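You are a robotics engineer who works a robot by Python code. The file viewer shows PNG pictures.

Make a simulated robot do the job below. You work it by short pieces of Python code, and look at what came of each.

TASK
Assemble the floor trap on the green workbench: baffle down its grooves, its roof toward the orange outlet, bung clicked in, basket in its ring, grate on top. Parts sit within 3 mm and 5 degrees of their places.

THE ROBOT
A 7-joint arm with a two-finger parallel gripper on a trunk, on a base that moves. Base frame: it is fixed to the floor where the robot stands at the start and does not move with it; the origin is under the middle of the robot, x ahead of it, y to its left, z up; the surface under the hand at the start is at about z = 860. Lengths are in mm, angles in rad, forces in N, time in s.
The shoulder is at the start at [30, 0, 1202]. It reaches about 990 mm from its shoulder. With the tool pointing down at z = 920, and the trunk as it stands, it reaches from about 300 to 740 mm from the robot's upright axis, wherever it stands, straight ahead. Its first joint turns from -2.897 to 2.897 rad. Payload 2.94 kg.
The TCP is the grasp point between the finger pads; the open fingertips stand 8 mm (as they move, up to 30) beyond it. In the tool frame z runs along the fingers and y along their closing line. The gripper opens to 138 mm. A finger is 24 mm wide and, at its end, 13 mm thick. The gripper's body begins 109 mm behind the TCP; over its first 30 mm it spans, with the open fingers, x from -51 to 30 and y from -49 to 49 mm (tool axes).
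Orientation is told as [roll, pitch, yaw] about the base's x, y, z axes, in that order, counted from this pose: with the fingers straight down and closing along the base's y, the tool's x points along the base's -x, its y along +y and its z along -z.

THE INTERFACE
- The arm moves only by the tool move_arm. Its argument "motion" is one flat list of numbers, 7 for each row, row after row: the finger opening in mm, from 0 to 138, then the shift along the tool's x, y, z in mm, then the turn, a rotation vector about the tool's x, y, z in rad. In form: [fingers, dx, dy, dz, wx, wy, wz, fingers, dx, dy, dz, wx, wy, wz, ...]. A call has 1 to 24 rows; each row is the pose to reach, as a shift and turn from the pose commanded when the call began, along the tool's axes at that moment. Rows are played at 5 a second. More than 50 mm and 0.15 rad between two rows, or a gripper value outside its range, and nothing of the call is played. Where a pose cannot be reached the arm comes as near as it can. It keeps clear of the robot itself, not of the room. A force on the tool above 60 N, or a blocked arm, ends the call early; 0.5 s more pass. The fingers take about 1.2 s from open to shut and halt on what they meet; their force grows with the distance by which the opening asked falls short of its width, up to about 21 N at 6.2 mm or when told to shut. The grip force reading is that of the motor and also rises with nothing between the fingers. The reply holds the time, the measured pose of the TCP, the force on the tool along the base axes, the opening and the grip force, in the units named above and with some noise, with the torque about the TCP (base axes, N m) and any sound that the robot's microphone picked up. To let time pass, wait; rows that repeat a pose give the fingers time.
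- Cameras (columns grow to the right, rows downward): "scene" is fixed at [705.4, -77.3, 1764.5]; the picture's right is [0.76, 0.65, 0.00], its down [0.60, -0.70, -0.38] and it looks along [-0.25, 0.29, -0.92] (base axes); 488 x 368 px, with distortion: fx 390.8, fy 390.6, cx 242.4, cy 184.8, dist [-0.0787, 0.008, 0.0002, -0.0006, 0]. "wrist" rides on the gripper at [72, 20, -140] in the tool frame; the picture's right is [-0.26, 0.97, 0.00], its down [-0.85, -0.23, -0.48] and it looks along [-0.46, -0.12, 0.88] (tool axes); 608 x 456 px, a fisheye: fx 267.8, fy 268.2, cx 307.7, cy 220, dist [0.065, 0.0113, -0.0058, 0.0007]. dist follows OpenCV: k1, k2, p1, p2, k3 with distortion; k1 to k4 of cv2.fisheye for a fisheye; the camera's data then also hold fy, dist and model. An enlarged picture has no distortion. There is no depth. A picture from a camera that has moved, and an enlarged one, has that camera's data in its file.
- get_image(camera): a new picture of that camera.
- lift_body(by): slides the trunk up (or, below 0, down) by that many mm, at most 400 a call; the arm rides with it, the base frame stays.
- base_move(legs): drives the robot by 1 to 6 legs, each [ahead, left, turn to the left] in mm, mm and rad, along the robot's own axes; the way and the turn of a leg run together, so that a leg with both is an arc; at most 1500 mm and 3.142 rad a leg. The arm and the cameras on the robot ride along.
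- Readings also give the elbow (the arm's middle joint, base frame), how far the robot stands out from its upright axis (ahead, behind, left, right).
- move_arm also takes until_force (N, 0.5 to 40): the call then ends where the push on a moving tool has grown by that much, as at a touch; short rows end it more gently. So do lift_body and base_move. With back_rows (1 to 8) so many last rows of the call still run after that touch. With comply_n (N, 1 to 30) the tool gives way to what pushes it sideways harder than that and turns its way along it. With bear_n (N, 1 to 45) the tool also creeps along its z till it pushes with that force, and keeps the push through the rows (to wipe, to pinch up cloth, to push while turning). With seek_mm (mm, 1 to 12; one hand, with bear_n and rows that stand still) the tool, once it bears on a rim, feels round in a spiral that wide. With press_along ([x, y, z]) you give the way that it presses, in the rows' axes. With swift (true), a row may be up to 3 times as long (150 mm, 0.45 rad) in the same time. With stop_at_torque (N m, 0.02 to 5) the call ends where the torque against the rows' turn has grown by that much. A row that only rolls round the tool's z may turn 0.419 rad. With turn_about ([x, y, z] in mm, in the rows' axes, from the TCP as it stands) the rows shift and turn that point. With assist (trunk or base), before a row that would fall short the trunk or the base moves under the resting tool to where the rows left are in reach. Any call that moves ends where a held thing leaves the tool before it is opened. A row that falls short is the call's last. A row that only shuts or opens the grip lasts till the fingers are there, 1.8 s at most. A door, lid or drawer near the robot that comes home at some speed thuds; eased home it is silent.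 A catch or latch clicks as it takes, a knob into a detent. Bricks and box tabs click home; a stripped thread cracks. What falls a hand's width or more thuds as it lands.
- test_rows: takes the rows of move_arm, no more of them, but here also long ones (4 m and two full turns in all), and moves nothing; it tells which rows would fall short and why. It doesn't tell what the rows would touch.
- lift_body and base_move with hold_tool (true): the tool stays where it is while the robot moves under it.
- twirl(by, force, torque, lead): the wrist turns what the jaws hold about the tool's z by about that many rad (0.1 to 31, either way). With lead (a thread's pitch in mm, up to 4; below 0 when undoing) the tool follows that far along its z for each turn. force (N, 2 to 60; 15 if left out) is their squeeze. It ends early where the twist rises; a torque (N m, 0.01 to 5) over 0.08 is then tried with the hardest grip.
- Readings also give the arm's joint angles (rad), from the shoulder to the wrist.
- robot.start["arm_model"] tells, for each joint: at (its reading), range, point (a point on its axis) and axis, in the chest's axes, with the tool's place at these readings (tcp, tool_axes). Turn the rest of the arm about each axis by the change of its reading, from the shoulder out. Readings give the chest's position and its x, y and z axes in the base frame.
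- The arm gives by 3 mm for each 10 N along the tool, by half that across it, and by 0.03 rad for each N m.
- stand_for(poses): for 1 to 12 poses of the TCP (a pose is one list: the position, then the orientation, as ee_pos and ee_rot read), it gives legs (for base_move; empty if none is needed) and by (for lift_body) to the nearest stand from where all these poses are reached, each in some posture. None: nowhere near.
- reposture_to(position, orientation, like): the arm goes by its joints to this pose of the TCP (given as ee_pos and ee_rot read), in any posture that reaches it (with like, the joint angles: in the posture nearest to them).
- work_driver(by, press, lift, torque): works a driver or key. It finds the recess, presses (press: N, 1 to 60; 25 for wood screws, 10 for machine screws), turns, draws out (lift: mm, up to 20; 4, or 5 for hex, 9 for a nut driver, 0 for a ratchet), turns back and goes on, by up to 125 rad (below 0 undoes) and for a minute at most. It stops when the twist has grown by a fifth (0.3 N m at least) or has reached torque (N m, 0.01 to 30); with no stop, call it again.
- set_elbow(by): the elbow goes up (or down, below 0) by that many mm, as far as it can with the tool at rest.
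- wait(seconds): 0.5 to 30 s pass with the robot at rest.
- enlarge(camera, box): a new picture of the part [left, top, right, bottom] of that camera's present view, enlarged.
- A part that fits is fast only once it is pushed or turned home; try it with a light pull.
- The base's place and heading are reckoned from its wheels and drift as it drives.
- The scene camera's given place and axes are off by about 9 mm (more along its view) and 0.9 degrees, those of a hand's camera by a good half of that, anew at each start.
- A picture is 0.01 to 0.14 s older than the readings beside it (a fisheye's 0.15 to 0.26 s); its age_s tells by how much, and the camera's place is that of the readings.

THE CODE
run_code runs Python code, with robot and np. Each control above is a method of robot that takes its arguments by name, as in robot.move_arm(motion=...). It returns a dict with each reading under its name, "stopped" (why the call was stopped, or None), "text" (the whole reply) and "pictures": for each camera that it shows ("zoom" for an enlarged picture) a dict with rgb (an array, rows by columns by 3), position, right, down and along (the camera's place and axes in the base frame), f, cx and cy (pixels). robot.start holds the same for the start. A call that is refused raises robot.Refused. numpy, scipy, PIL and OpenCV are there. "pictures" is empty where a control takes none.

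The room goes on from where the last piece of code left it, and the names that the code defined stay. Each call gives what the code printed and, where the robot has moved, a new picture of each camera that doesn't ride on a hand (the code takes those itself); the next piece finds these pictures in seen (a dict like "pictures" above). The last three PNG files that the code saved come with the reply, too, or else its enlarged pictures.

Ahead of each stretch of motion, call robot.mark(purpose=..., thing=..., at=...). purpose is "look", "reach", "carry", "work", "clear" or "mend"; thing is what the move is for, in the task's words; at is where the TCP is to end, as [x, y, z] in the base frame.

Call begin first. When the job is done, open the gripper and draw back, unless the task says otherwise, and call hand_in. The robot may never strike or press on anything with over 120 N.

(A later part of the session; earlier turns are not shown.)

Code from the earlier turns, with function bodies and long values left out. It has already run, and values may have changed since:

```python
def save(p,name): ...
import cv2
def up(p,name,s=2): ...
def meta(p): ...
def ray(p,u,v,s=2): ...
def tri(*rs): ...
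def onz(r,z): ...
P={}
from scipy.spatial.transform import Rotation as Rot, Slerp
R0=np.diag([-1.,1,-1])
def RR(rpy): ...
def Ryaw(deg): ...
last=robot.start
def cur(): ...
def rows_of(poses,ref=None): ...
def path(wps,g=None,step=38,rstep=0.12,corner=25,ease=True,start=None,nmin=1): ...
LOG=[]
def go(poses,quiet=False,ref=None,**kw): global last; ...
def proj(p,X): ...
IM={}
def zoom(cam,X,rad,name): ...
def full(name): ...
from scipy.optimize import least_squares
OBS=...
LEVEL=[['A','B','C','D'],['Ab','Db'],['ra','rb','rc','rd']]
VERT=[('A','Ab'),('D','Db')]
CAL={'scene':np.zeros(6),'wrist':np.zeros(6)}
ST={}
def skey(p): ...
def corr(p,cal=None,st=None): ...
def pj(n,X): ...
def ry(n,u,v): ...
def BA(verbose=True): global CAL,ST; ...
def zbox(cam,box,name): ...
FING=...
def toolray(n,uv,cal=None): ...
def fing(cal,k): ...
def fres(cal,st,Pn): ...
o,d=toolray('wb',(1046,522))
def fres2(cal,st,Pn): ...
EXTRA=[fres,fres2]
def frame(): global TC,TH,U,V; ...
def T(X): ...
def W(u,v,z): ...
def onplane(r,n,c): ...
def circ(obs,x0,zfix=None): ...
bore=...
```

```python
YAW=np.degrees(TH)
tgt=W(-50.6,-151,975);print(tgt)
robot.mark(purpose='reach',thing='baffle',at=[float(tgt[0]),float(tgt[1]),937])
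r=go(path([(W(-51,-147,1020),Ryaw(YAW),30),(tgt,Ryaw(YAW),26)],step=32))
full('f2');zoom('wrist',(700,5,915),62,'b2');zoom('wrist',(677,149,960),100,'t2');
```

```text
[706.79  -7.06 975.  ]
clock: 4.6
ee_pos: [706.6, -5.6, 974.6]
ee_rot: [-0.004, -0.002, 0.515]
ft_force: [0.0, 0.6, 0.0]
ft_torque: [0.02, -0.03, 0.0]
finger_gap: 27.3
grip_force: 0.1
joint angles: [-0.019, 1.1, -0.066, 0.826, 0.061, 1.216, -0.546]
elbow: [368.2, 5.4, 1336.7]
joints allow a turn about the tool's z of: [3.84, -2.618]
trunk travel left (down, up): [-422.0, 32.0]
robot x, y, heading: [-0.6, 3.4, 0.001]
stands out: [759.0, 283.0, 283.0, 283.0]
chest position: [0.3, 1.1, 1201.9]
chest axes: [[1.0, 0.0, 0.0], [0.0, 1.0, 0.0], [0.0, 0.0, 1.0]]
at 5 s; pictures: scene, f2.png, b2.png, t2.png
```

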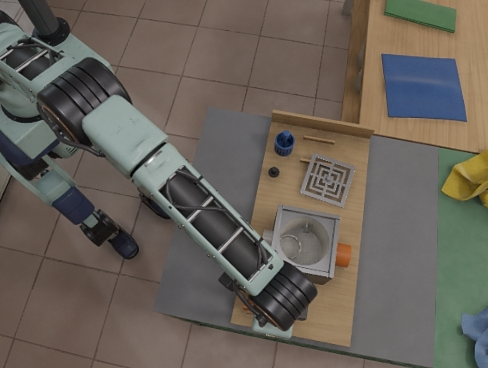

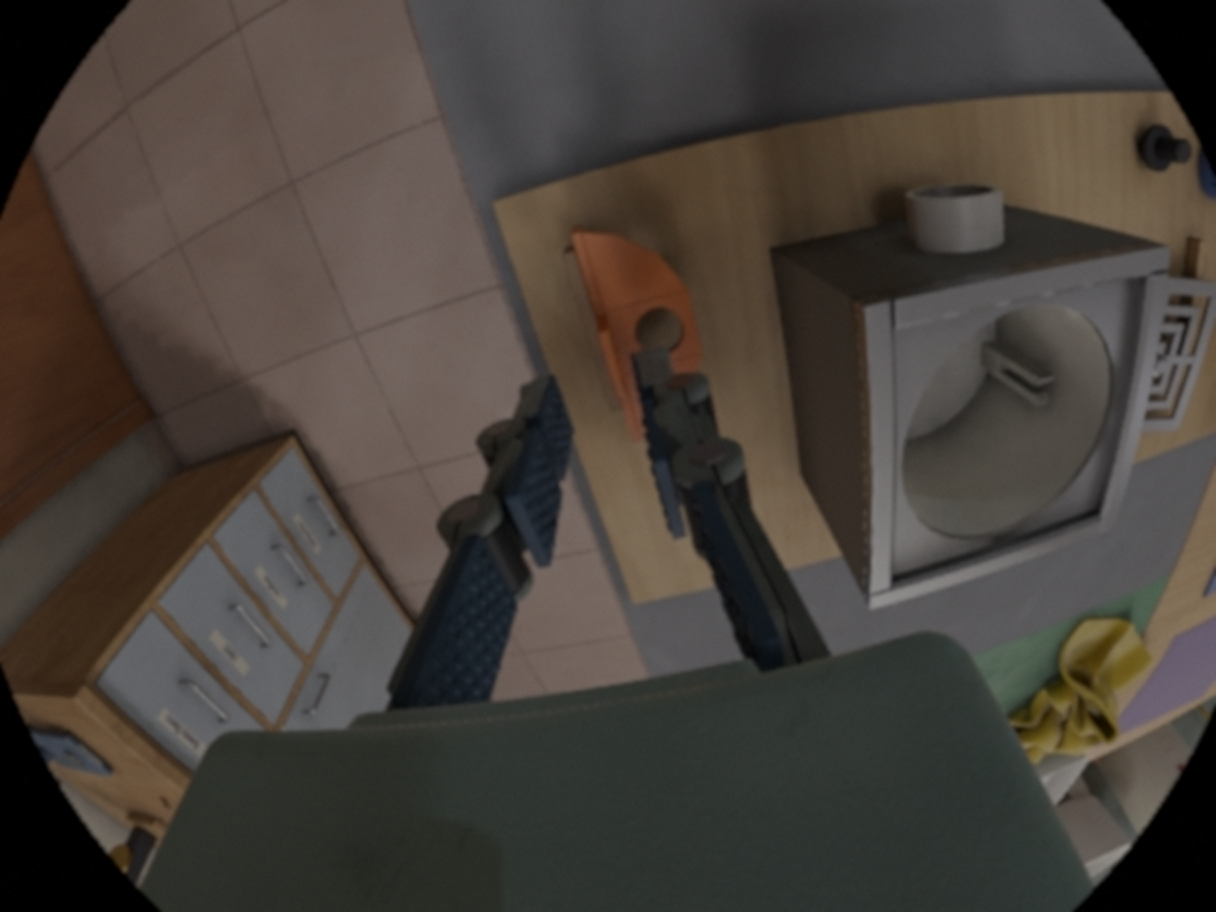

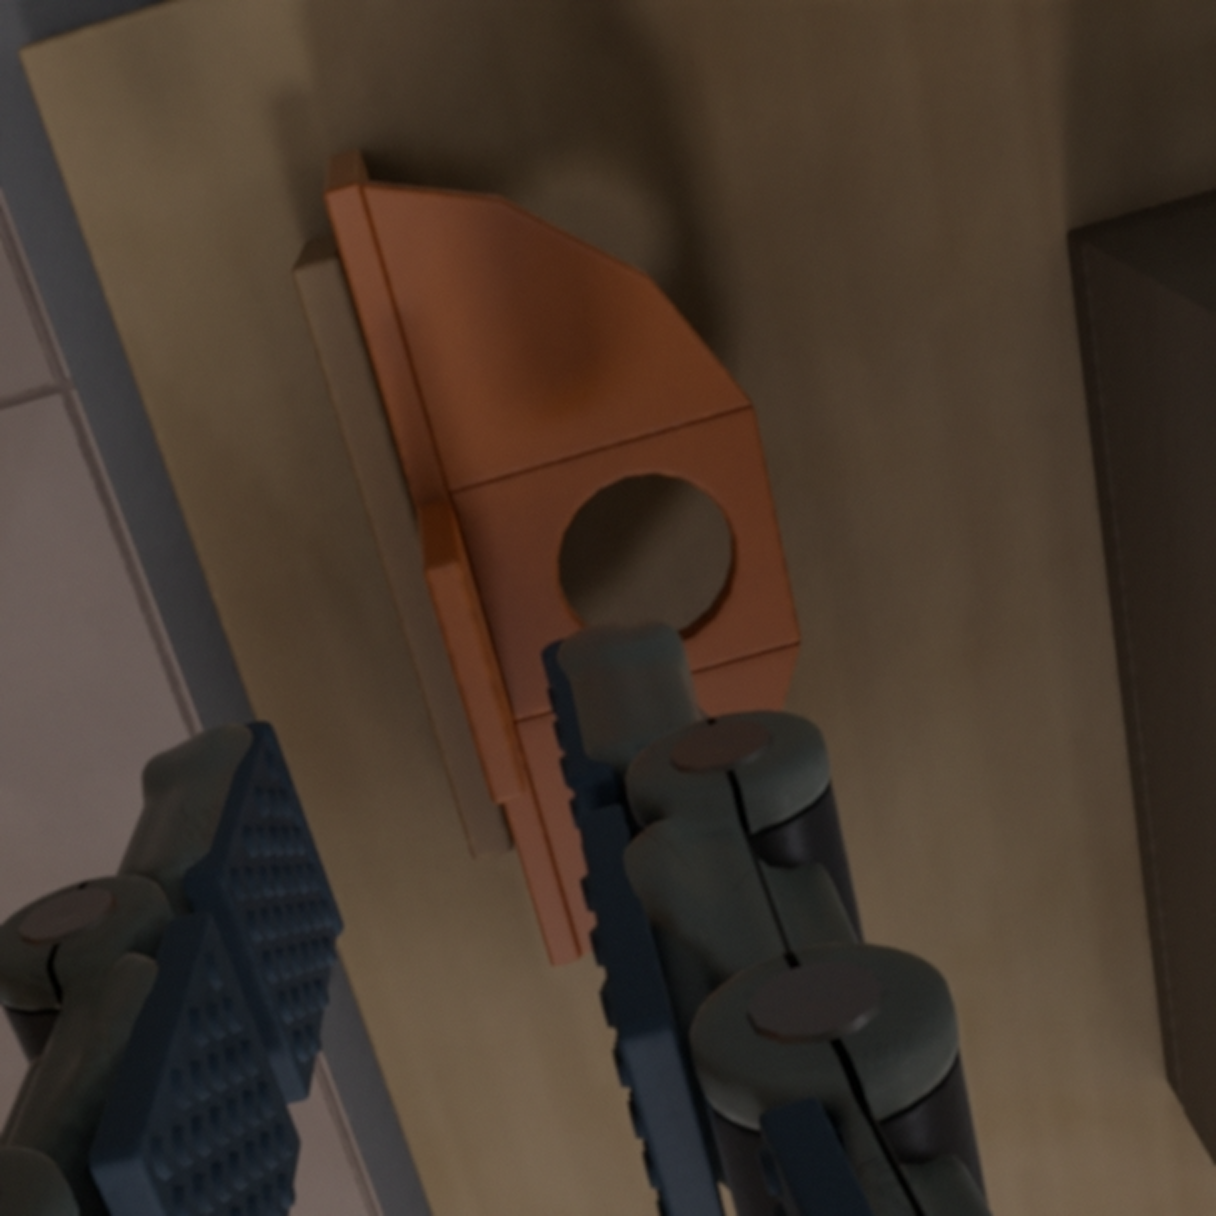

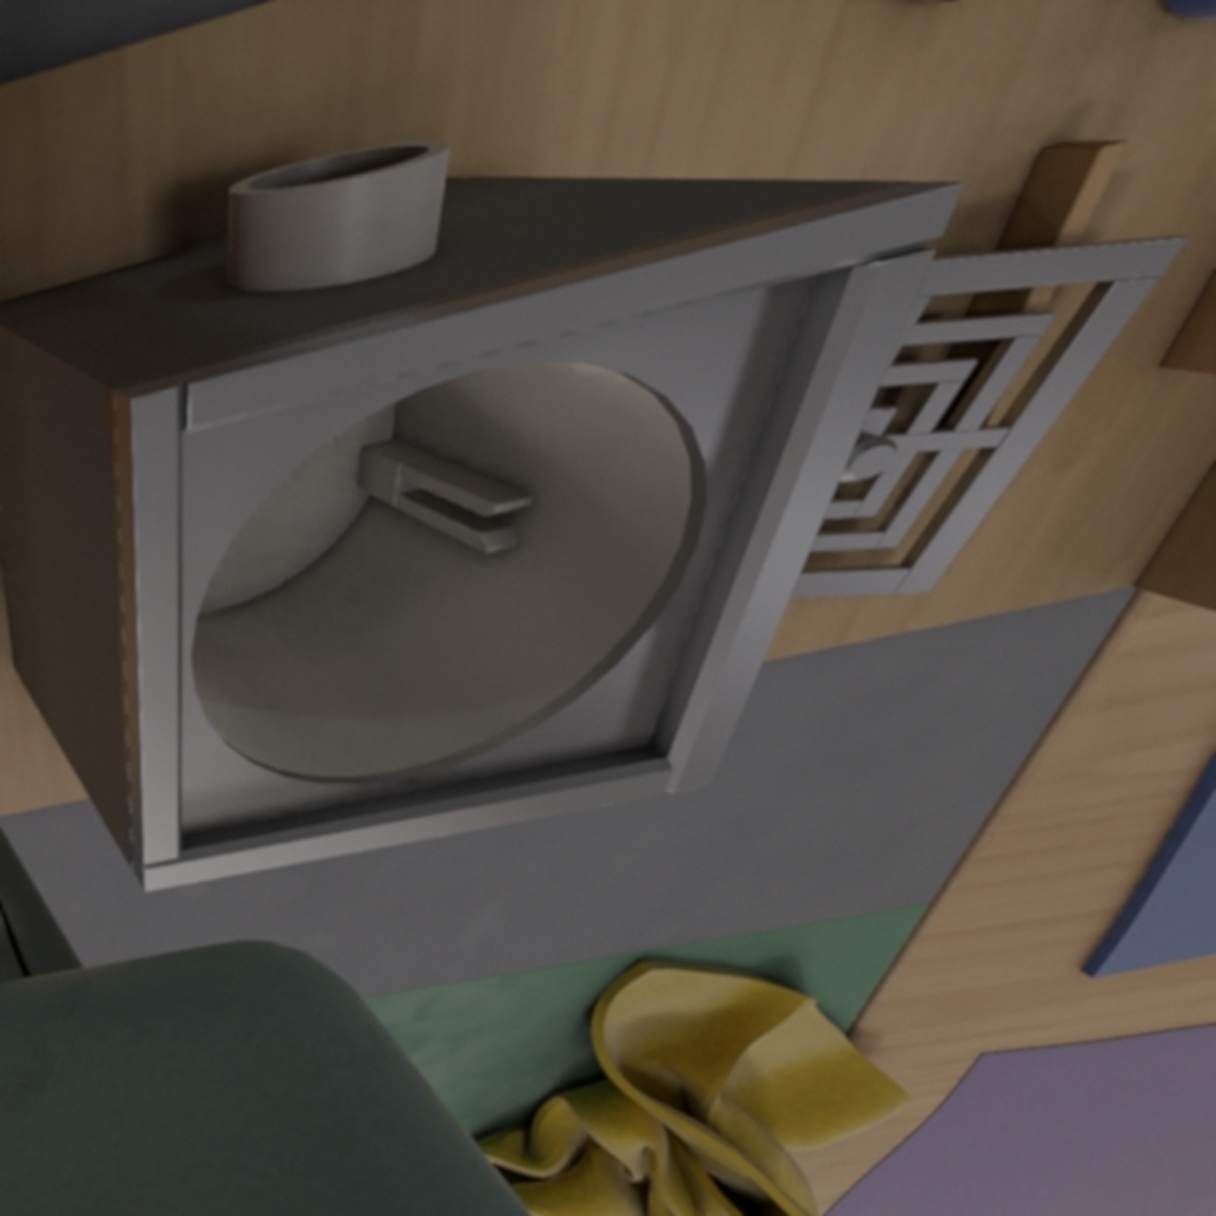

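```python
def add(im,**kw):
    for n,uv in kw.items():
        if n in P and n in OBS: print(n,(pj(im,P[n])[0]-uv).round(1),end='; ')
        OBS.setdefault(n,{})[im]=uv
    print()
add('b2',r1=(451,492),r2=(752,406),r3=(801,642),r4=(516,721),r5=(361,183),r6=(580,958),tLb=(428,571),tLf=(459,563),tRb=(498,804),tRf=(522,797),bLb=(360,149),Db=(1069,233))
add('t2',A=(962,185),B=(712,787),C=(146,891),D=(131,398),g1=(1186,238),g2=(928,591),ra=(1124,141))
OBS['pLb']=dict(b2=(328,193),b1=(211,380),zd=(118,402),wc=(245,455))
OBS['pRb']=dict(b2=(553,965),zd=(860,557),wc=(782,806))
OBS['hL']=dict(b2=(296,269),zd=(172,486));OBS['hR']=dict(b2=(475,857),zd=(769,614))
OBS['bLk']=dict(b2=(333,156),zd=(116,434))
FING['dt2']=[('b2',(271,722),1,-1),('b2',(344,930),-1,-1),('b2',(543,648),1,1)]
FING['j12']=[('b2',(68,915),1,-1),('b2',(721,746),1,1)]
FING['mb2']=[('b2',(139,1154),1,-1),('b2',(621,1041),1,1)]
BA(False);frame()
for n in P:
    if n in OBS: print(n,P[n],T(P[n]))
for k in FING: x,e=fing(CAL,k);print(k,x,np.abs(e).max())
zoom('wrist',W(9.6,45,912),28,'gr2');zoom('wrist',(511.5,263,878),30,'k2');
```

```text
r1 [-17.6   4. ]; r2 [-18.    1.6]; r3 [-18.3   2.7]; r4 [-18.1   4.8]; r5 [-17.8   4.5]; r6 [-14.4   1.2]; tLb [-21.   -0.1]; tLf [-21.8  -0.9]; tRb [-18.8   4.1]; tRf [-14.2   0.9]; bLb [-21.    7.7]; Db [-16.3  -1.2]; 
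A [-15.3   3.3]; B [-12.7  -1.4]; C [-9.   0.3]; D [-10.6   4.7]; g1 [-15.9   3.2]; g2 [-15.2   1.9]; ra [-17.7   5.2]; 
scene [ 1.23  3.28 10.14] [-0.76 -0.29  0.02] +- [1.79 2.15 2.15] [0.1  0.11 0.07]
wrist [ 3.57  0.7  -4.66] [-0.48  0.37  0.52] +- [0.2 0.5 2.3] [0.05 0.06 0.05]
TC [675.19 150.16 973.16] 29.428248545958642
A [585.74 175.06 973.09] [-65.67  65.64 973.09]
B [700.16 239.8  973.27] [ 65.79  65.81 973.27]
C [764.77 125.27 973.11] [ 65.79 -65.69 973.11]
D [650.09  60.5  973.18] [-65.92 -65.76 973.18]
Db [649.9   60.54 866.91] [-66.06 -65.63 866.91]
bask [484.14 334.14 946.13] [-76.   254.11 946.13]
bung [509.91 263.55 894.67] [-88.24 179.96 894.67]
gk [623.15 332.56 889.4 ] [ 44.3  184.43 889.4 ]
g1 [552.63 365.78 884.26] [ -0.8  248.02 884.26]
g2 [655.06 403.95 882.08] [107.16 230.94 882.08]
g3 [692.74 302.43 869.58] [ 90.1  124.   869.58]
g4 [590.49 263.82 872.6 ] [-17.92 140.62 872.6 ]
Ab [585.77 174.83 866.94] [-65.75  65.43 866.94]
r1 [690.47  -8.95 904.94] [ -64.87 -146.09  904.94]
r2 [673.39  21.69 902.22] [ -64.68 -111.01  902.22]
r3 [698.7   35.98 902.04] [ -35.62 -111.    902.04]
r4 [715.89   5.21 904.45] [ -35.77 -146.24  904.45]
r5 [660.95 -25.73 904.74] [ -98.82 -146.2   904.74]
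r6 [745.11  21.39 905.03] [  -2.37 -146.51  905.03]
tLb [692.27 -10.86 928.76] [ -64.24 -148.63  928.76]
tLf [690.69  -8.01 928.54] [ -64.21 -145.38  928.54]
tRb [716.22   2.69 928.97] [ -36.71 -148.6   928.97]
tRf [714.7    5.36 928.37] [ -36.72 -145.53  928.37]
ra [536.88 336.19 876.87] [-29.05 229.98 876.87]
rb [539.4  331.18 877.01] [-29.32 224.39 877.01]
rc [504.55 393.56 876.93] [-29.02 295.84 876.93]
rd [506.97 388.56 876.99] [-29.37 290.29 876.99]
GrN1 [701.89 116.71 927.11] [  6.82 -42.25 927.11]
GrN2 [707.63 119.25 924.65] [ 13.07 -42.86 924.65]
GrNb [705.96 119.26 899.6 ] [ 11.62 -42.03 899.6 ]
bLb [662.28 -27.58 867.66] [ -98.57 -148.46  867.66]
pLb [662.79 -29.26 904.19] [ -98.95 -150.18  904.19]
pRb [747.39  18.27 904.5 ] [  -1.91 -150.34  904.5 ]
hL [674.26 -31.66 886.45] [ -90.14 -157.9   886.45]
hR [743.64   6.99 885.56] [ -10.72 -158.32  885.56]
bLk [663.54 -30.64 868.37] [ -98.97 -151.75  868.37]
dt [11.9  35.07 28.1 ] 0.13240372794108168
db [11.79 36.69 -3.27] 0.1855024505810121
mt [ 11.64  36.57 -10.59] 0.10027247516618942
mb [ 11.27  37.32 -43.7 ] 0.14631486551654405
mo [ 11.34  40.58 -43.7 ] 0.2447675020455904
j1 [13.28 48.43 -8.16] 0.08226639700372829
j2 [ 13.5   49.25 -48.3 ] 0.08183864157112453
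ot [11.83 67.76  8.12] 0.07084752221138046
dt2 [11.57 13.22 23.58] 0.33852742473505515
j12 [ 12.42  26.54 -10.24] 0.046092126949623946
mb2 [ 10.69  15.63 -45.35] 0.07712402006144714
at 5 s; pictures: gr2.png, k2.png
```

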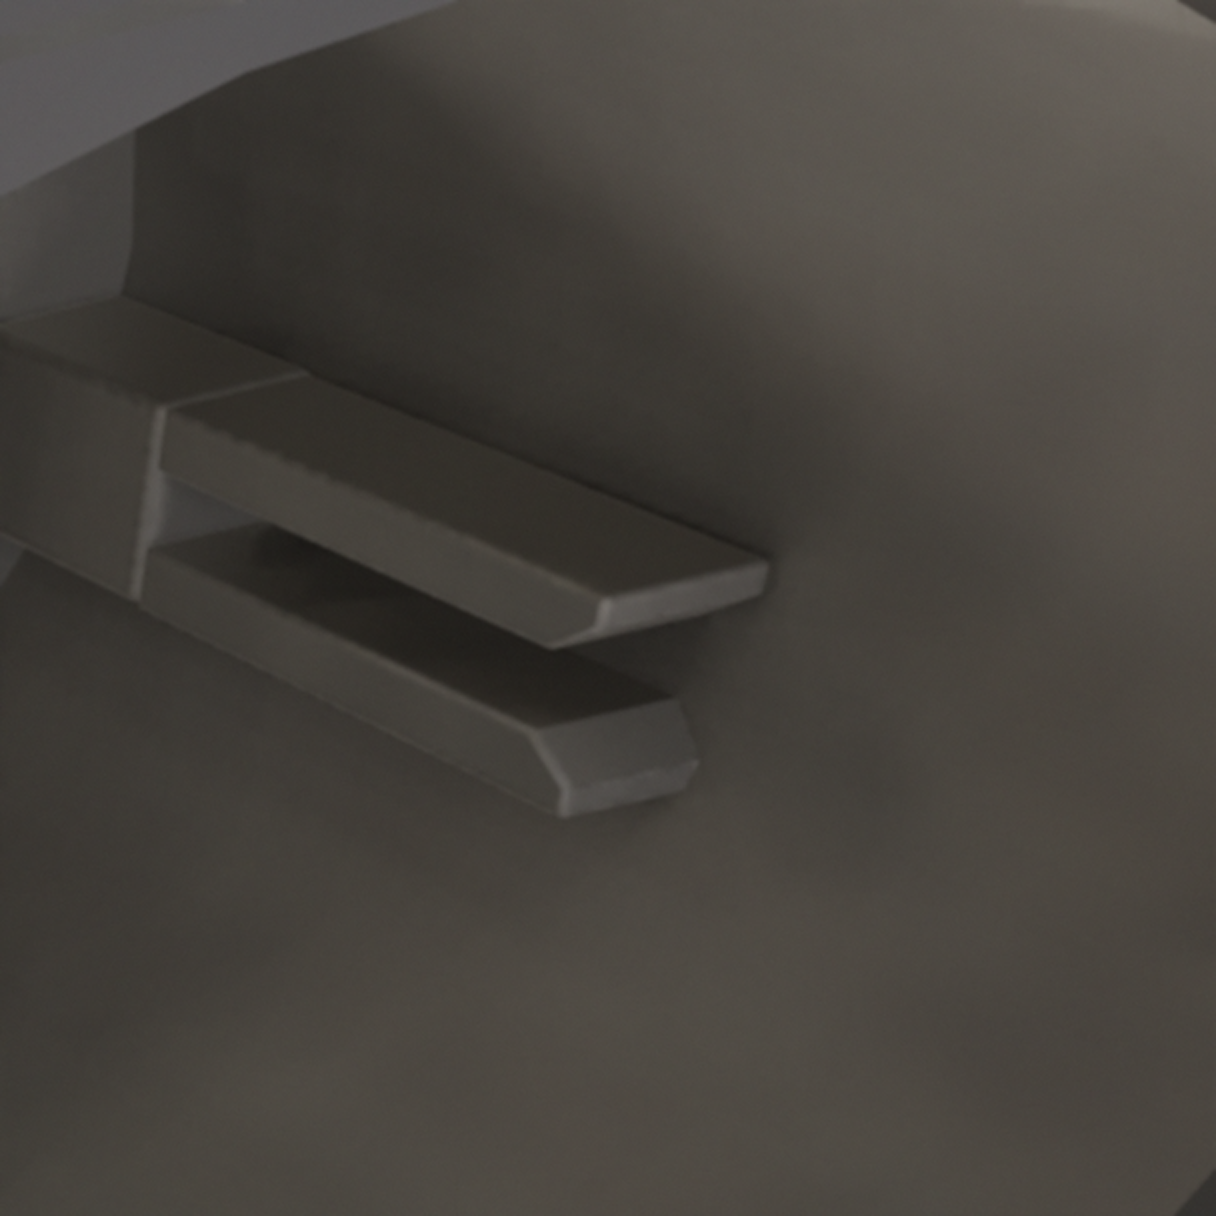

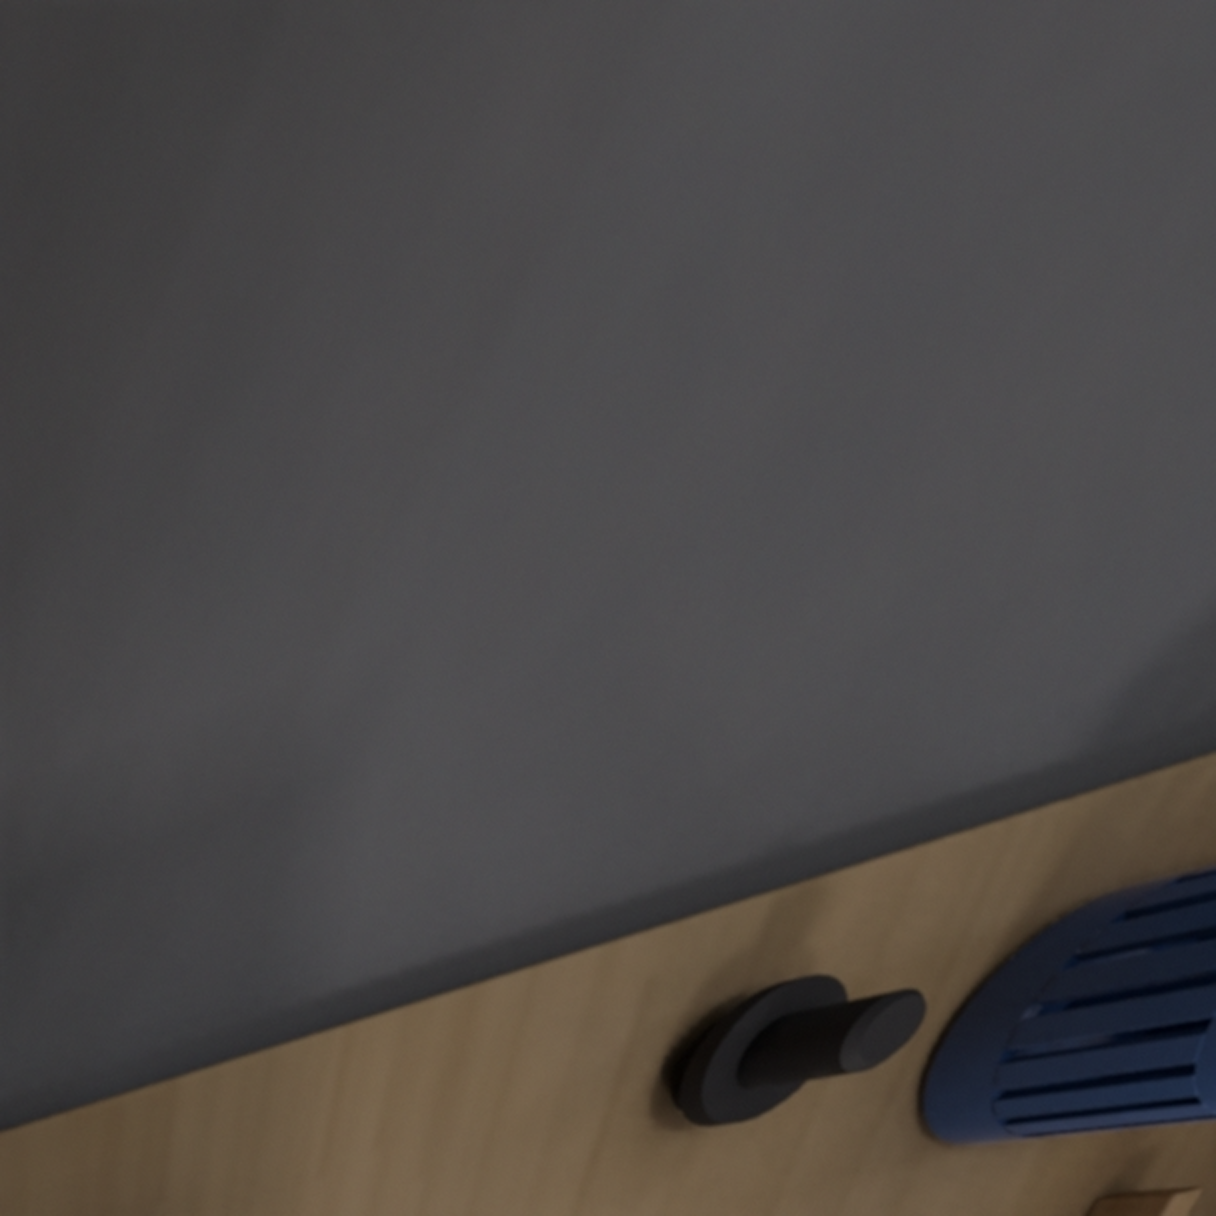

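```python
for k,v in ST.items(): print(k,v[:3],v[3:]*1000)
for n in ['w0','f1','t1','g1','fl1','f2','b2','t2','gr2','k2']:
    p=IM[n];e,R=p['ee'];M=R.T@np.c_[p['right'],p['down'],p['along']]
    if n=='w0':M0=M
    print(n,p['position'],R.T@(p['position']-e),Rot.from_matrix(M@M0.T).as_rotvec()*1000)
am=robot.start['arm_model']
def fk(r):
    q=np.array(r['joint angles'])-am['at'];p=np.array(am['tcp']);A=np.array(am['tool_axes']).T
    for j in range(6,-1,-1):
        Rj=Rot.from_rotvec(np.array(am['axis'][j])*q[j]).as_matrix();c=np.array(am['point'][j]);p=c+Rj@(p-c);A=Rj@A
    C=np.array(r['chest axes']).T
    return np.array(r['chest position'])+C@p,Rot.from_matrix(C@A@R0).as_euler('xyz')
for r_ in [robot.start]+LOG: p,e=fk(r_);print(p,r_['ee_pos'],e*1000,r_['ee_rot'])
z=zoom('wrist',(700,5,915),62,'b2b');print(meta(z)['position'],z['cx'],IM['b2']['cx'])
g=lambda p:cv2.cvtColor(np.asarray(p['rgb']).astype(np.uint8),cv2.COLOR_RGB2GRAY).astype(np.float32)
print(cv2.phaseCorrelate(g(z)[:300],g(IM['b2'])[:300]))
for i in sorted({i for o in OBS.values() for i in o}):
    e=np.array([pj(i,P[n])[0]-o[i] for n,o in OBS.items() if i in o]);print(i,e.mean(0),e.std(0))
```

```text
(np.float64(278.4), np.float64(271.2), np.float64(1375.3)) [0.01 0.1  0.05] [-0.32 -0.09 -0.25]
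(np.float64(550.3), np.float64(102.1), np.float64(1269.8)) [ 0.24 -0.13 -0.11] [0.3  2.22 0.24]
(np.float64(634.6), np.float64(-23.8), np.float64(1114.7)) [-0.21  0.01  0.04] [-0.02 -0.74 -0.  ]
w0 [ 278.4  271.2 1375.3] [  73.32   18.93 -139.5 ] [ 0.  0. -0.]
f1 [ 550.3  102.1 1269.8] [  73.33   19.39 -139.92] [-3.56  2.32  0.71]
t1 [ 550.3  102.1 1269.8] [  73.33   19.39 -139.92] [-3.56  2.32  0.71]
g1 [ 550.3  102.1 1269.8] [  73.33   19.39 -139.92] [-3.56  2.32  0.71]
fl1 [ 550.3  102.1 1269.8] [  73.33   19.39 -139.92] [-3.56  2.32  0.71]
f2 [ 634.6  -23.8 1114.7] [  71.34   19.06 -140.32] [-2.49 -0.05  1.14]
b2 [ 634.6  -23.8 1114.7] [  71.34   19.06 -140.32] [-2.49 -0.05  1.14]
t2 [ 634.6  -23.8 1114.7] [  71.34   19.06 -140.32] [-2.49 -0.05  1.14]
gr2 [ 634.6  -23.8 1114.7] [  71.34   19.06 -140.32] [-2.49 -0.05  1.14]
k2 [ 634.6  -23.8 1114.7] [  71.34   19.06 -140.32] [-2.49 -0.05  1.14]
[ 352.54  252.26 1235.75] [351.7, 252.2, 1235.8] [ 0.39 -0.7  -0.62] [0.0, 0.0, -0.001]
[ 625.48  109.78 1129.96] [625.5, 108.9, 1129.7] [  4.58   1.76 346.6 ] [0.002, 0.002, 0.346]
[706.96  -4.2  973.66] [706.6, -5.6, 974.6] [ -2.12  -0.22 513.88] [-0.004, -0.002, 0.515]
[ 634.6  -23.8 1114.7] 243.7 243.7
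((0.5048607459715413, 0.005984222519941795), 1.0340581414388021)
b1 [ 0.04 -0.01] [1.13 0.85]
b2 [-0.03 -0.13] [1.08 1.28]
g1 [ 0.63 -0.16] [0.74 0.71]
gr1 [-0.16 -0.15] [0.09 0.08]
k1 [-0.36 -0.09] [0.6  1.86]
t1 [0.29 0.6 ] [0.36 0.41]
t2 [-0.17  0.6 ] [0.53 1.13]
wa [0.27 0.07] [1.13 0.51]
wb [-0.19  0.07] [0.87 1.05]
wc [ 0.01 -0.  ] [1.45 0.78]
zb [-0.05  0.13] [0.57 1.02]
zc [ 0.03 -0.24] [0.56 0.66]
zd [ 0.02 -0.01] [0.77 0.6 ]
ze [-0.15  0.33] [0.32 1.11]
at 5 s; pictures: b2b.png
```

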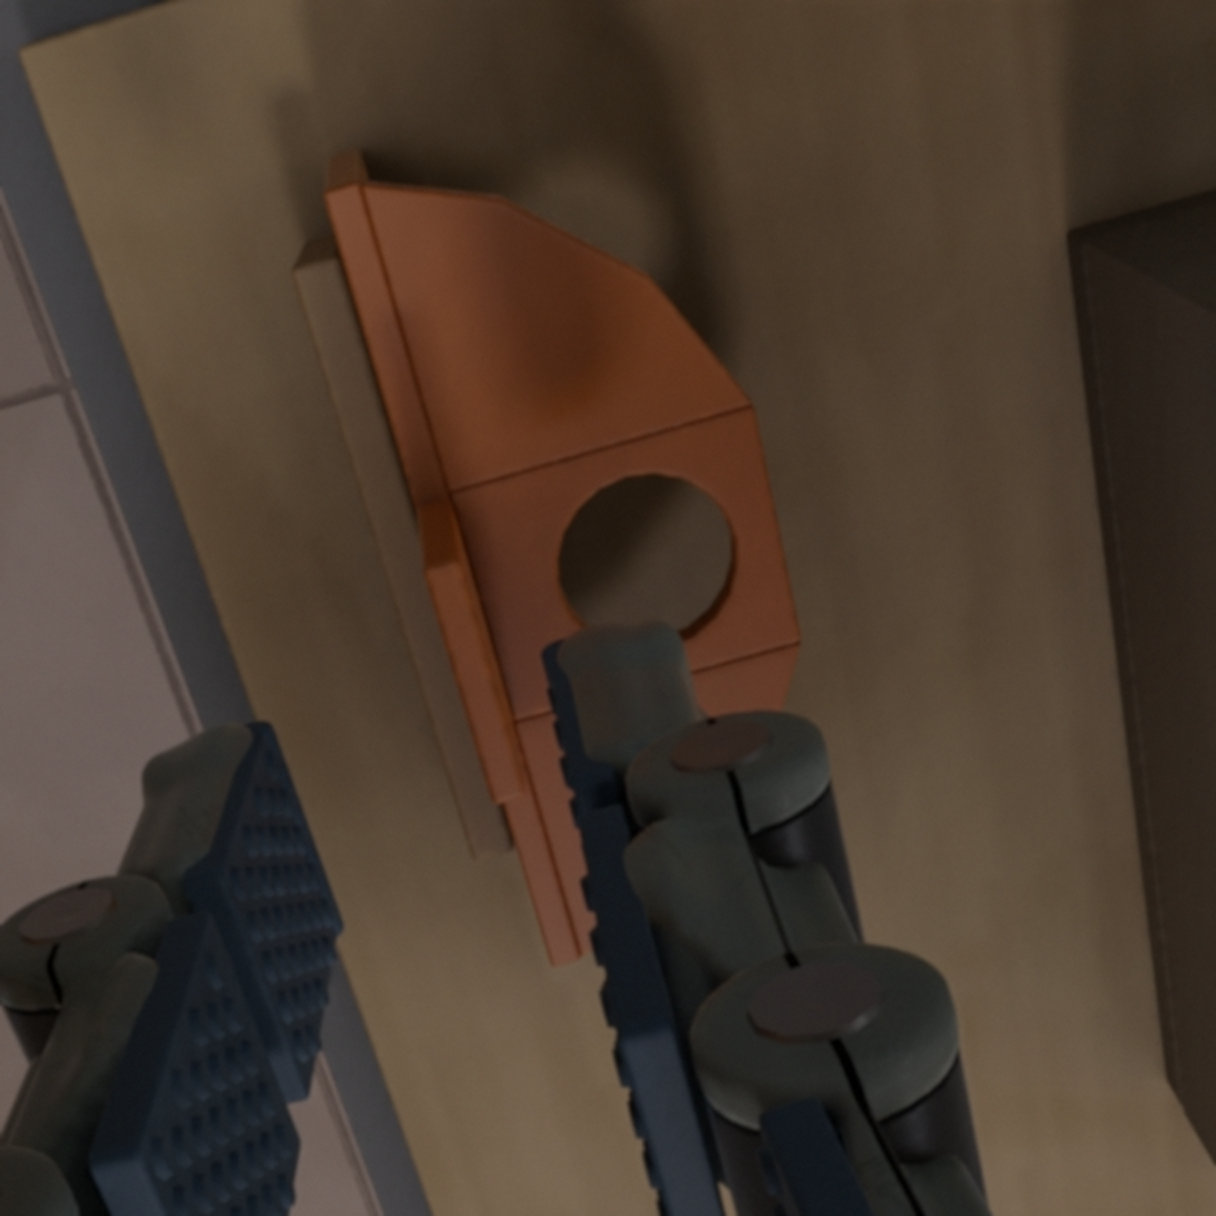

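```python
import inspect
CP=np.array([72.44,19.41,-140.])
CM=Rot.from_matrix([IM[n]['ee'][1].T@np.c_[IM[n]['right'],IM[n]['down'],IM[n]['along']] for n in ['w0','f1','f2']]).mean().as_matrix()
print(CM.T*1000)
def toolcam(n):
    q=dict(IM[n]);q['position']=CP;q['right'],q['down'],q['along']=CM.T;return q
def toolray(n,uv,cal=None): return ray(corr(toolcam(n),cal,{}),*uv)
def toolpose(n,st=None):
    p=corr(IM[n],None,st);q=corr(toolcam(n),None,{})
    R=np.c_[p['right'],p['down'],p['along']]@np.c_[q['right'],q['down'],q['along']].T
    R=Rot.from_matrix(R).as_matrix()
    return p['position']-R@q['position'],R
def eul(R): return Rot.from_matrix(R@R0).as_euler('xyz')
SIG=np.array([.6,.6,.6,.0017,.0017,.0017])
def BA(verbose=True):
    global CAL,ST
    names=[n for n in OBS if len(OBS[n])>1];keys=sorted({skey(IM[i]) for n in names for i in OBS[n] if IM[i]['cam']=='wrist'})
    x0=np.r_[CAL['scene'],CAL['wrist'],np.concatenate([ST.get(k,np.zeros(6)) for k in keys]),np.concatenate([tri(*[ry(i,*uv) for i,uv in OBS[n].items()])[0] for n in names])]
    ims=sorted({i for n in names for i in OBS[n]})
    idx={i:[k for k,n in enumerate(names) if i in OBS[n]] for i in ims}
    uv={i:np.array([OBS[names[k]][i] for k in idx[i]],float) for i in ims}
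    def un(x): return {'scene':x[:6],'wrist':x[6:12]},{k:x[12+6*j:18+6*j] for j,k in enumerate(keys)},x[12+6*len(keys):].reshape(-1,3)
    def res(x,show=False):
        cal,st,X=un(x);r=[];Pn=dict(zip(names,X))
        for i in ims:
            e=(proj(corr(IM[i],cal,st),X[idx[i]])+.5)*2-.5-uv[i];r.append(e.ravel()/1.5)
            if show and (verbose or np.abs(e).max()>4):
                print(i,'rms %.1f'%np.sqrt((e**2).mean()),[(names[k],ee.round(0).tolist()) for k,ee in zip(idx[i],e) if np.abs(ee).max()>4])
        r.append(cal['scene']/np.array([6,6,10,.01,.01,.01]));r.append(cal['wrist']/np.array([3,3,5,.006,.006,.006]))
        for k in keys:r.append(st[k]/SIG)
        for g in LEVEL: z=np.array([Pn[n][2] for n in g]);r.append((z-z.mean())/.2)
        for a,b in VERT: r.append((Pn[a]-Pn[b])[:2]/.4)
        for f in EXTRA: r.append(f(cal,st,Pn))
        return np.concatenate(r)
    s=least_squares(res,x0,x_scale='jac',loss='soft_l1',f_scale=2,max_nfev=30)
    CAL,ST,X=un(s.x);P.update(zip(names,X));res(s.x,True)
    sd=np.sqrt(np.diag(np.linalg.inv(s.jac.T@s.jac)))
    for j,c in enumerate(CAL): print(c,CAL[c][:3],np.degrees(CAL[c][3:]),'+-',sd[6*j:6*j+3],np.degrees(sd[6*j+3:6*j+6]))
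add('k2',bung=(889,1030))
OBS['GrF1']=dict(gr2=(551,647),zb=(526,227));OBS['GrF2']=dict(gr2=(535,730),zb=(545,232));OBS['GrFb']=dict(gr2=(152,547),zb=(528,259))
BA(False);frame()
for n in P:
    if n in OBS: print(n,P[n],T(P[n]))
for k in FING: x,e=fing(CAL,k);print(k,x,np.abs(e).max())
for k,v in ST.items(): print(v[:3],v[3:]*1000)
for n in ['wa','t1','b2']: p,R=toolpose(n);print(p,eul(R)*1000,T(p))
```

```text
[[-261.05  965.33   -0.99]
 [-848.91 -230.05 -475.85]
 [-459.58 -123.38  879.53]]
bung [ 2.6 -0.4]; 
scene [ 0.65  3.08 10.46] [-0.79 -0.27  0.08] +- [1.92 2.22 2.39] [0.12 0.12 0.09]
wrist [ 3.57 -0.25 -4.16] [-0.47  0.33  0.58] +- [0.24 0.55 2.38] [0.1  0.08 0.06]
TC [674.78 149.95 972.  ] 29.36436906937294
A [585.26 174.96 971.95] [-65.75  65.69 971.95]
B [699.87 239.65 972.09] [ 65.86  65.87 972.09]
C [764.43 124.94 971.94] [ 65.87 -65.76 971.94]
D [649.54  60.24 972.02] [-65.98 -65.8  972.02]
Db [649.37  60.26 865.58] [-66.12 -65.7  865.58]
bask [483.76 334.28 944.9 ] [-76.09 254.32 944.9 ]
bung [509.5  263.64 893.12] [-88.29 180.12 893.12]
gk [622.91 332.58 888.06] [ 44.36 184.6  888.06]
g1 [552.35 365.91 882.91] [ -0.8  248.24 882.91]
g2 [654.93 404.03 880.69] [107.3  231.17 880.69]
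g3 [692.55 302.35 868.19] [ 90.23 124.11 868.19]
g4 [590.14 263.81 871.25] [-17.93 140.73 871.25]
Ab [585.31 174.73 865.62] [-65.82  65.47 865.62]
r1 [689.94  -9.36 903.59] [ -64.9  -146.28  903.59]
r2 [672.87  21.35 900.9 ] [ -64.72 -111.14  900.9 ]
r3 [698.23  35.63 900.7 ] [ -35.62 -111.13  900.7 ]
r4 [715.41   4.79 903.09] [ -35.76 -146.43  903.09]
r5 [660.35 -26.13 903.41] [ -98.91 -146.39  903.41]
r6 [744.69  20.96 903.68] [  -2.32 -146.7   903.68]
tLb [691.74 -11.26 927.45] [ -64.27 -148.81  927.45]
tLf [690.17  -8.41 927.23] [ -64.24 -145.56  927.23]
tRb [715.75   2.28 927.66] [ -36.7  -148.79  927.66]
tRf [714.23   4.96 927.06] [ -36.71 -145.71  927.06]
ra [536.56 336.29 875.55] [-29.08 230.18 875.55]
rb [539.07 331.28 875.68] [-29.35 224.58 875.68]
rc [504.26 393.74 875.6 ] [-29.06 296.09 875.6 ]
rd [506.68 388.73 875.67] [-29.41 290.53 875.67]
GrN1 [701.5  116.43 925.79] [  6.86 -42.32 925.79]
GrN2 [707.25 118.97 923.33] [ 13.11 -42.93 923.33]
GrNb [705.58 118.98 898.25] [ 11.67 -42.1  898.25]
bLb [661.69 -27.99 866.28] [ -98.66 -148.66  866.28]
pLb [662.2  -29.66 902.86] [ -99.03 -150.36  902.86]
pRb [746.98  17.84 903.15] [  -1.85 -150.54  903.15]
hL [673.68 -32.11 885.  ] [ -90.23 -158.13  885.  ]
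hR [743.2    6.52 884.23] [ -10.7  -158.55  884.23]
bLk [662.94 -31.08 866.82] [ -99.08 -151.97  866.82]
GrF1 [660.44 190.5  924.81] [  7.39  42.37 924.81]
GrF2 [664.95 192.5  925.38] [ 12.3   41.9  925.38]
GrFb [665.09 193.03 895.13] [ 12.69  42.3  895.13]
dt [11.82 34.84 27.62] 0.14420906449377924
db [11.72 36.48 -3.45] 0.18994054127832705
mt [ 11.57  36.36 -10.7 ] 0.06764882167618147
mb [ 11.21  37.14 -43.54] 0.08807946068051109
mo [ 11.28  40.38 -43.54] 0.256830231434904
j1 [13.14 48.2  -8.16] 0.06411102413502334
j2 [ 13.28  49.13 -47.88] 0.0770791762454337
ot [11.79 68.43  8.01] 0.04816671131042938
dt2 [11.88 13.64 29.12] 0.08467352494593428
j12 [13.25 27.   -6.68] 0.035903302143182714
mb2 [ 11.4   15.91 -42.3 ] 0.08331639691098758
[0.26 0.16 0.  ] [-0.36 -0.11 -0.48]
[ 0.07 -0.23 -0.06] [-0.25  2.62  0.22]
[-0.25 -0.03 -0.04] [ 0.11 -1.28 -0.3 ]
[ 351.19  251.66 1235.5 ] [-2.43 -1.02 -0.02] [-232.14  247.32 1235.5 ]
[ 624.16  109.18 1129.43] [  5.8    2.68 346.97] [ -64.11  -10.71 1129.43]
[707.85  -5.75 974.99] [ -4.72  -2.37 514.13] [ -47.52 -151.91  974.99]
at 5 s; pictures: none, as the robot has not moved
```

```python
EST=toolpose('b2')
def cur(): return EST
def meas(): return np.array(last['ee_pos'],float),RR(last['ee_rot'])
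def go(poses,quiet=False,**kw):
    global last,EST
    r=robot.move_arm(motion=rows_of(poses),**kw); last=r; LOG.append(r)
    EST=(np.array(poses[-1][0],float),poses[-1][1]) if not r['stopped'] else meas()
    if not quiet: print('\n'.join(l for l in r['text'].split('\n') if not l.startswith(('chest','stands','robot x','trunk','elbow'))),'\nstopped:',r['stopped'],'T meas',T(meas()[0]),'T est',T(EST[0]))
    return r
YAW=np.degrees(TH)
tgt=W(-50.45,-150.1,937);Rg=Ryaw(YAW-.15)
robot.mark(purpose='reach',thing='baffle',at=tgt.tolist())
ps=path([(W(-50.45,-150.1,957),Rg,20),(tgt,Rg,20)],g=20,step=12,corner=8)
r=go(ps+[(tgt,Rg,0)])
zoom('wrist',W(-50.5,-140,915),62,'b3');
```

```text
clock: 6.6
ee_pos: [703.5, -5.6, 938.1]
ee_rot: [0.002, 0.001, 0.515]
ft_force: [-0.9, 0.1, -0.2]
ft_torque: [0.02, 0.01, 0.02]
finger_gap: 3.9
grip_force: 18.6
joint angles: [-0.016, 1.14, -0.061, 0.855, 0.063, 1.15, -0.552]
joints allow a turn about the tool's z of: [3.84, -2.618] 
stopped: None T meas [ -51.24 -149.65  938.1 ] T est [ -50.45 -150.1   937.  ]
at 7 s; pictures: scene, b3.png
```

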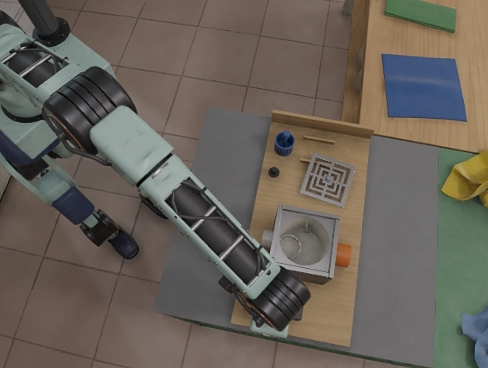

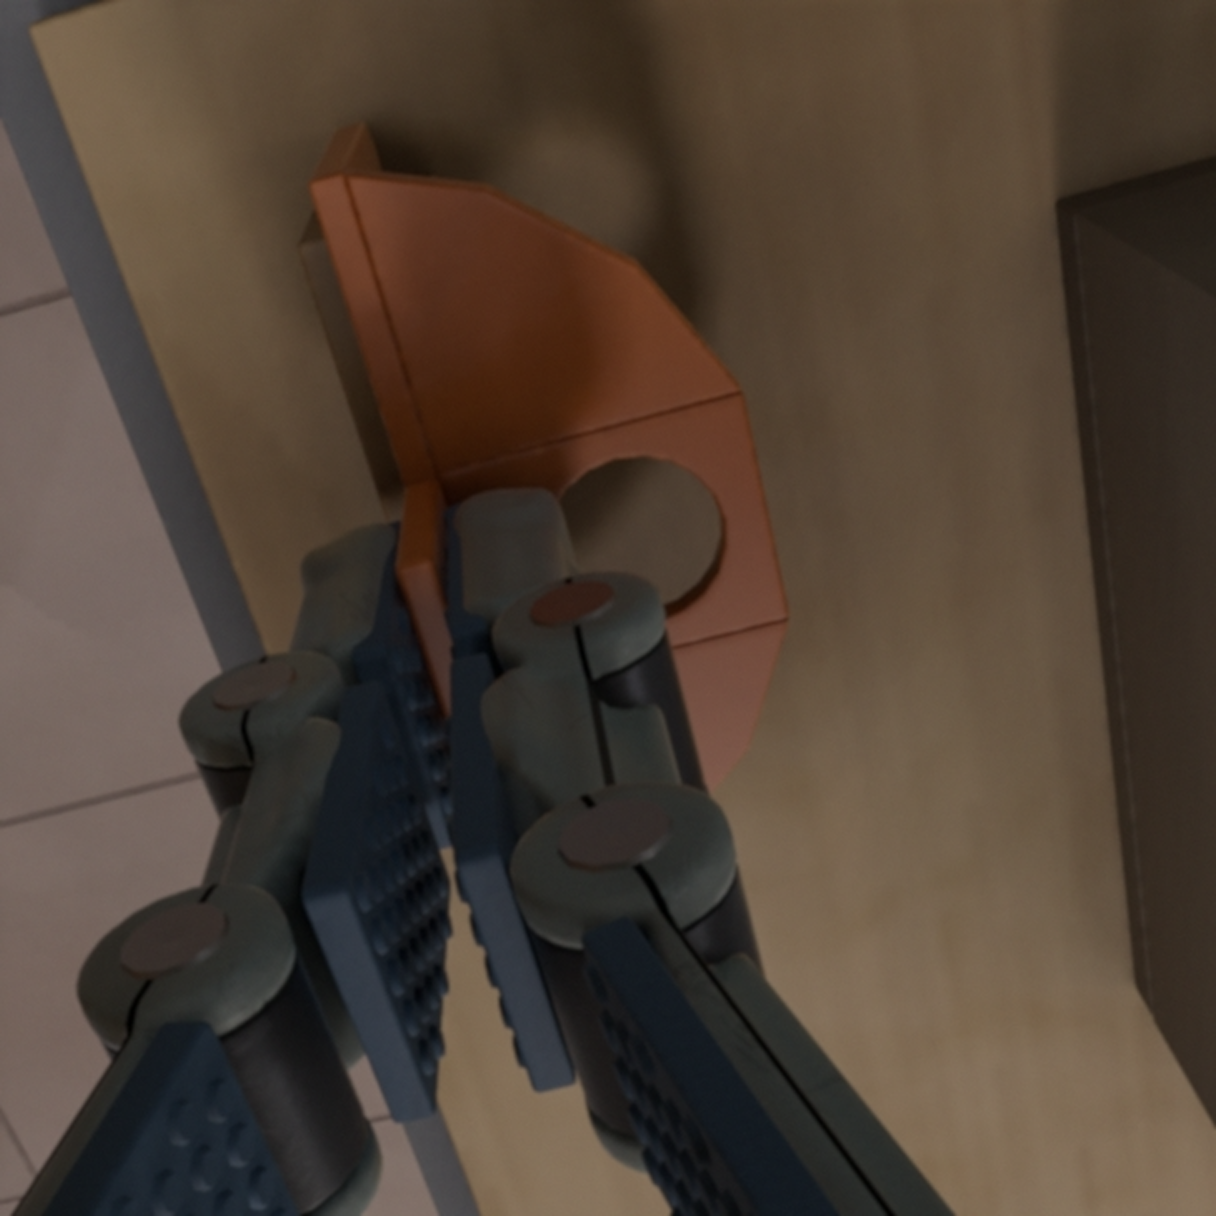

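```python
tgt=W(9.7,0,1050);Rb=Ryaw(YAW-90)
robot.mark(purpose='carry',thing='baffle',at=W(9.7,0,968).tolist())
p1=[(W(-50.45,-150.1,z),Rg,0) for z in (943,955,975)]
ps=p1+path([(W(-48,-143,1058),Ryaw(YAW-25),0),(W(4,-14,1072),Ryaw(YAW-85),0),(tgt,Rb,0)],g=0,step=30,rstep=.125,corner=25,start=p1[-1][:2])
print(len(ps));print(np.array([np.r_[T(p),np.degrees(eul(R)[2])] for p,R,_ in ps]))
print(robot.test_rows(motion=rows_of(ps))['text'])
r=go(ps)
full('f4');zoom('wrist',W(0,0,972),100,'t4');zoom('wrist',W(20,0,1010),62,'b4');
```

```text
17
[[ -50.45 -150.1   943.     29.21]
 [ -50.45 -150.1   955.     29.21]
 [ -50.45 -150.1   975.     29.21]
 [ -50.1  -149.1   986.72   25.71]
 [ -49.41 -147.09 1010.16   18.69]
 [ -48.72 -145.09 1033.59   11.67]
 [ -46.88 -140.29 1052.38    4.65]
 [ -42.17 -128.54 1059.57   -2.36]
 [ -36.09 -113.45 1061.21   -9.38]
 [ -30.01  -98.36 1062.84  -16.4 ]
 [ -23.93  -83.28 1064.48  -23.41]
 [ -17.84  -68.19 1066.12  -30.43]
 [ -11.76  -53.1  1067.76  -37.45]
 [  -5.68  -38.02 1069.39  -44.47]
 [   0.41  -22.92 1070.21  -51.48]
 [   6.56   -7.71 1061.9   -57.88]
 [   9.7     0.   1050.    -60.64]]
every row is in reach
clock: 9.5
ee_pos: [692.1, 94.4, 1068.4]
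ee_rot: [0.001, -0.004, -0.624]
ft_force: [-0.6, 0.1, -0.7]
ft_torque: [-0.05, -0.01, 0.0]
finger_gap: 0.1
grip_force: 15.7
joint angles: [-0.237, 0.986, -0.248, 0.791, 0.209, 1.381, 0.682]
joints allow a turn about the tool's z of: [2.443, -4.014]
stopped in row 13: the held thing left the tool; the commanded pose is now the measured one 
stopped: stopped in row 13: the held thing left the tool; the commanded pose is now the measured one T meas [ -12.14  -56.91 1068.4 ] T est [ -12.14  -56.91 1068.4 ]
at 11 s; pictures: scene, f4.png, t4.png, b4.png
```

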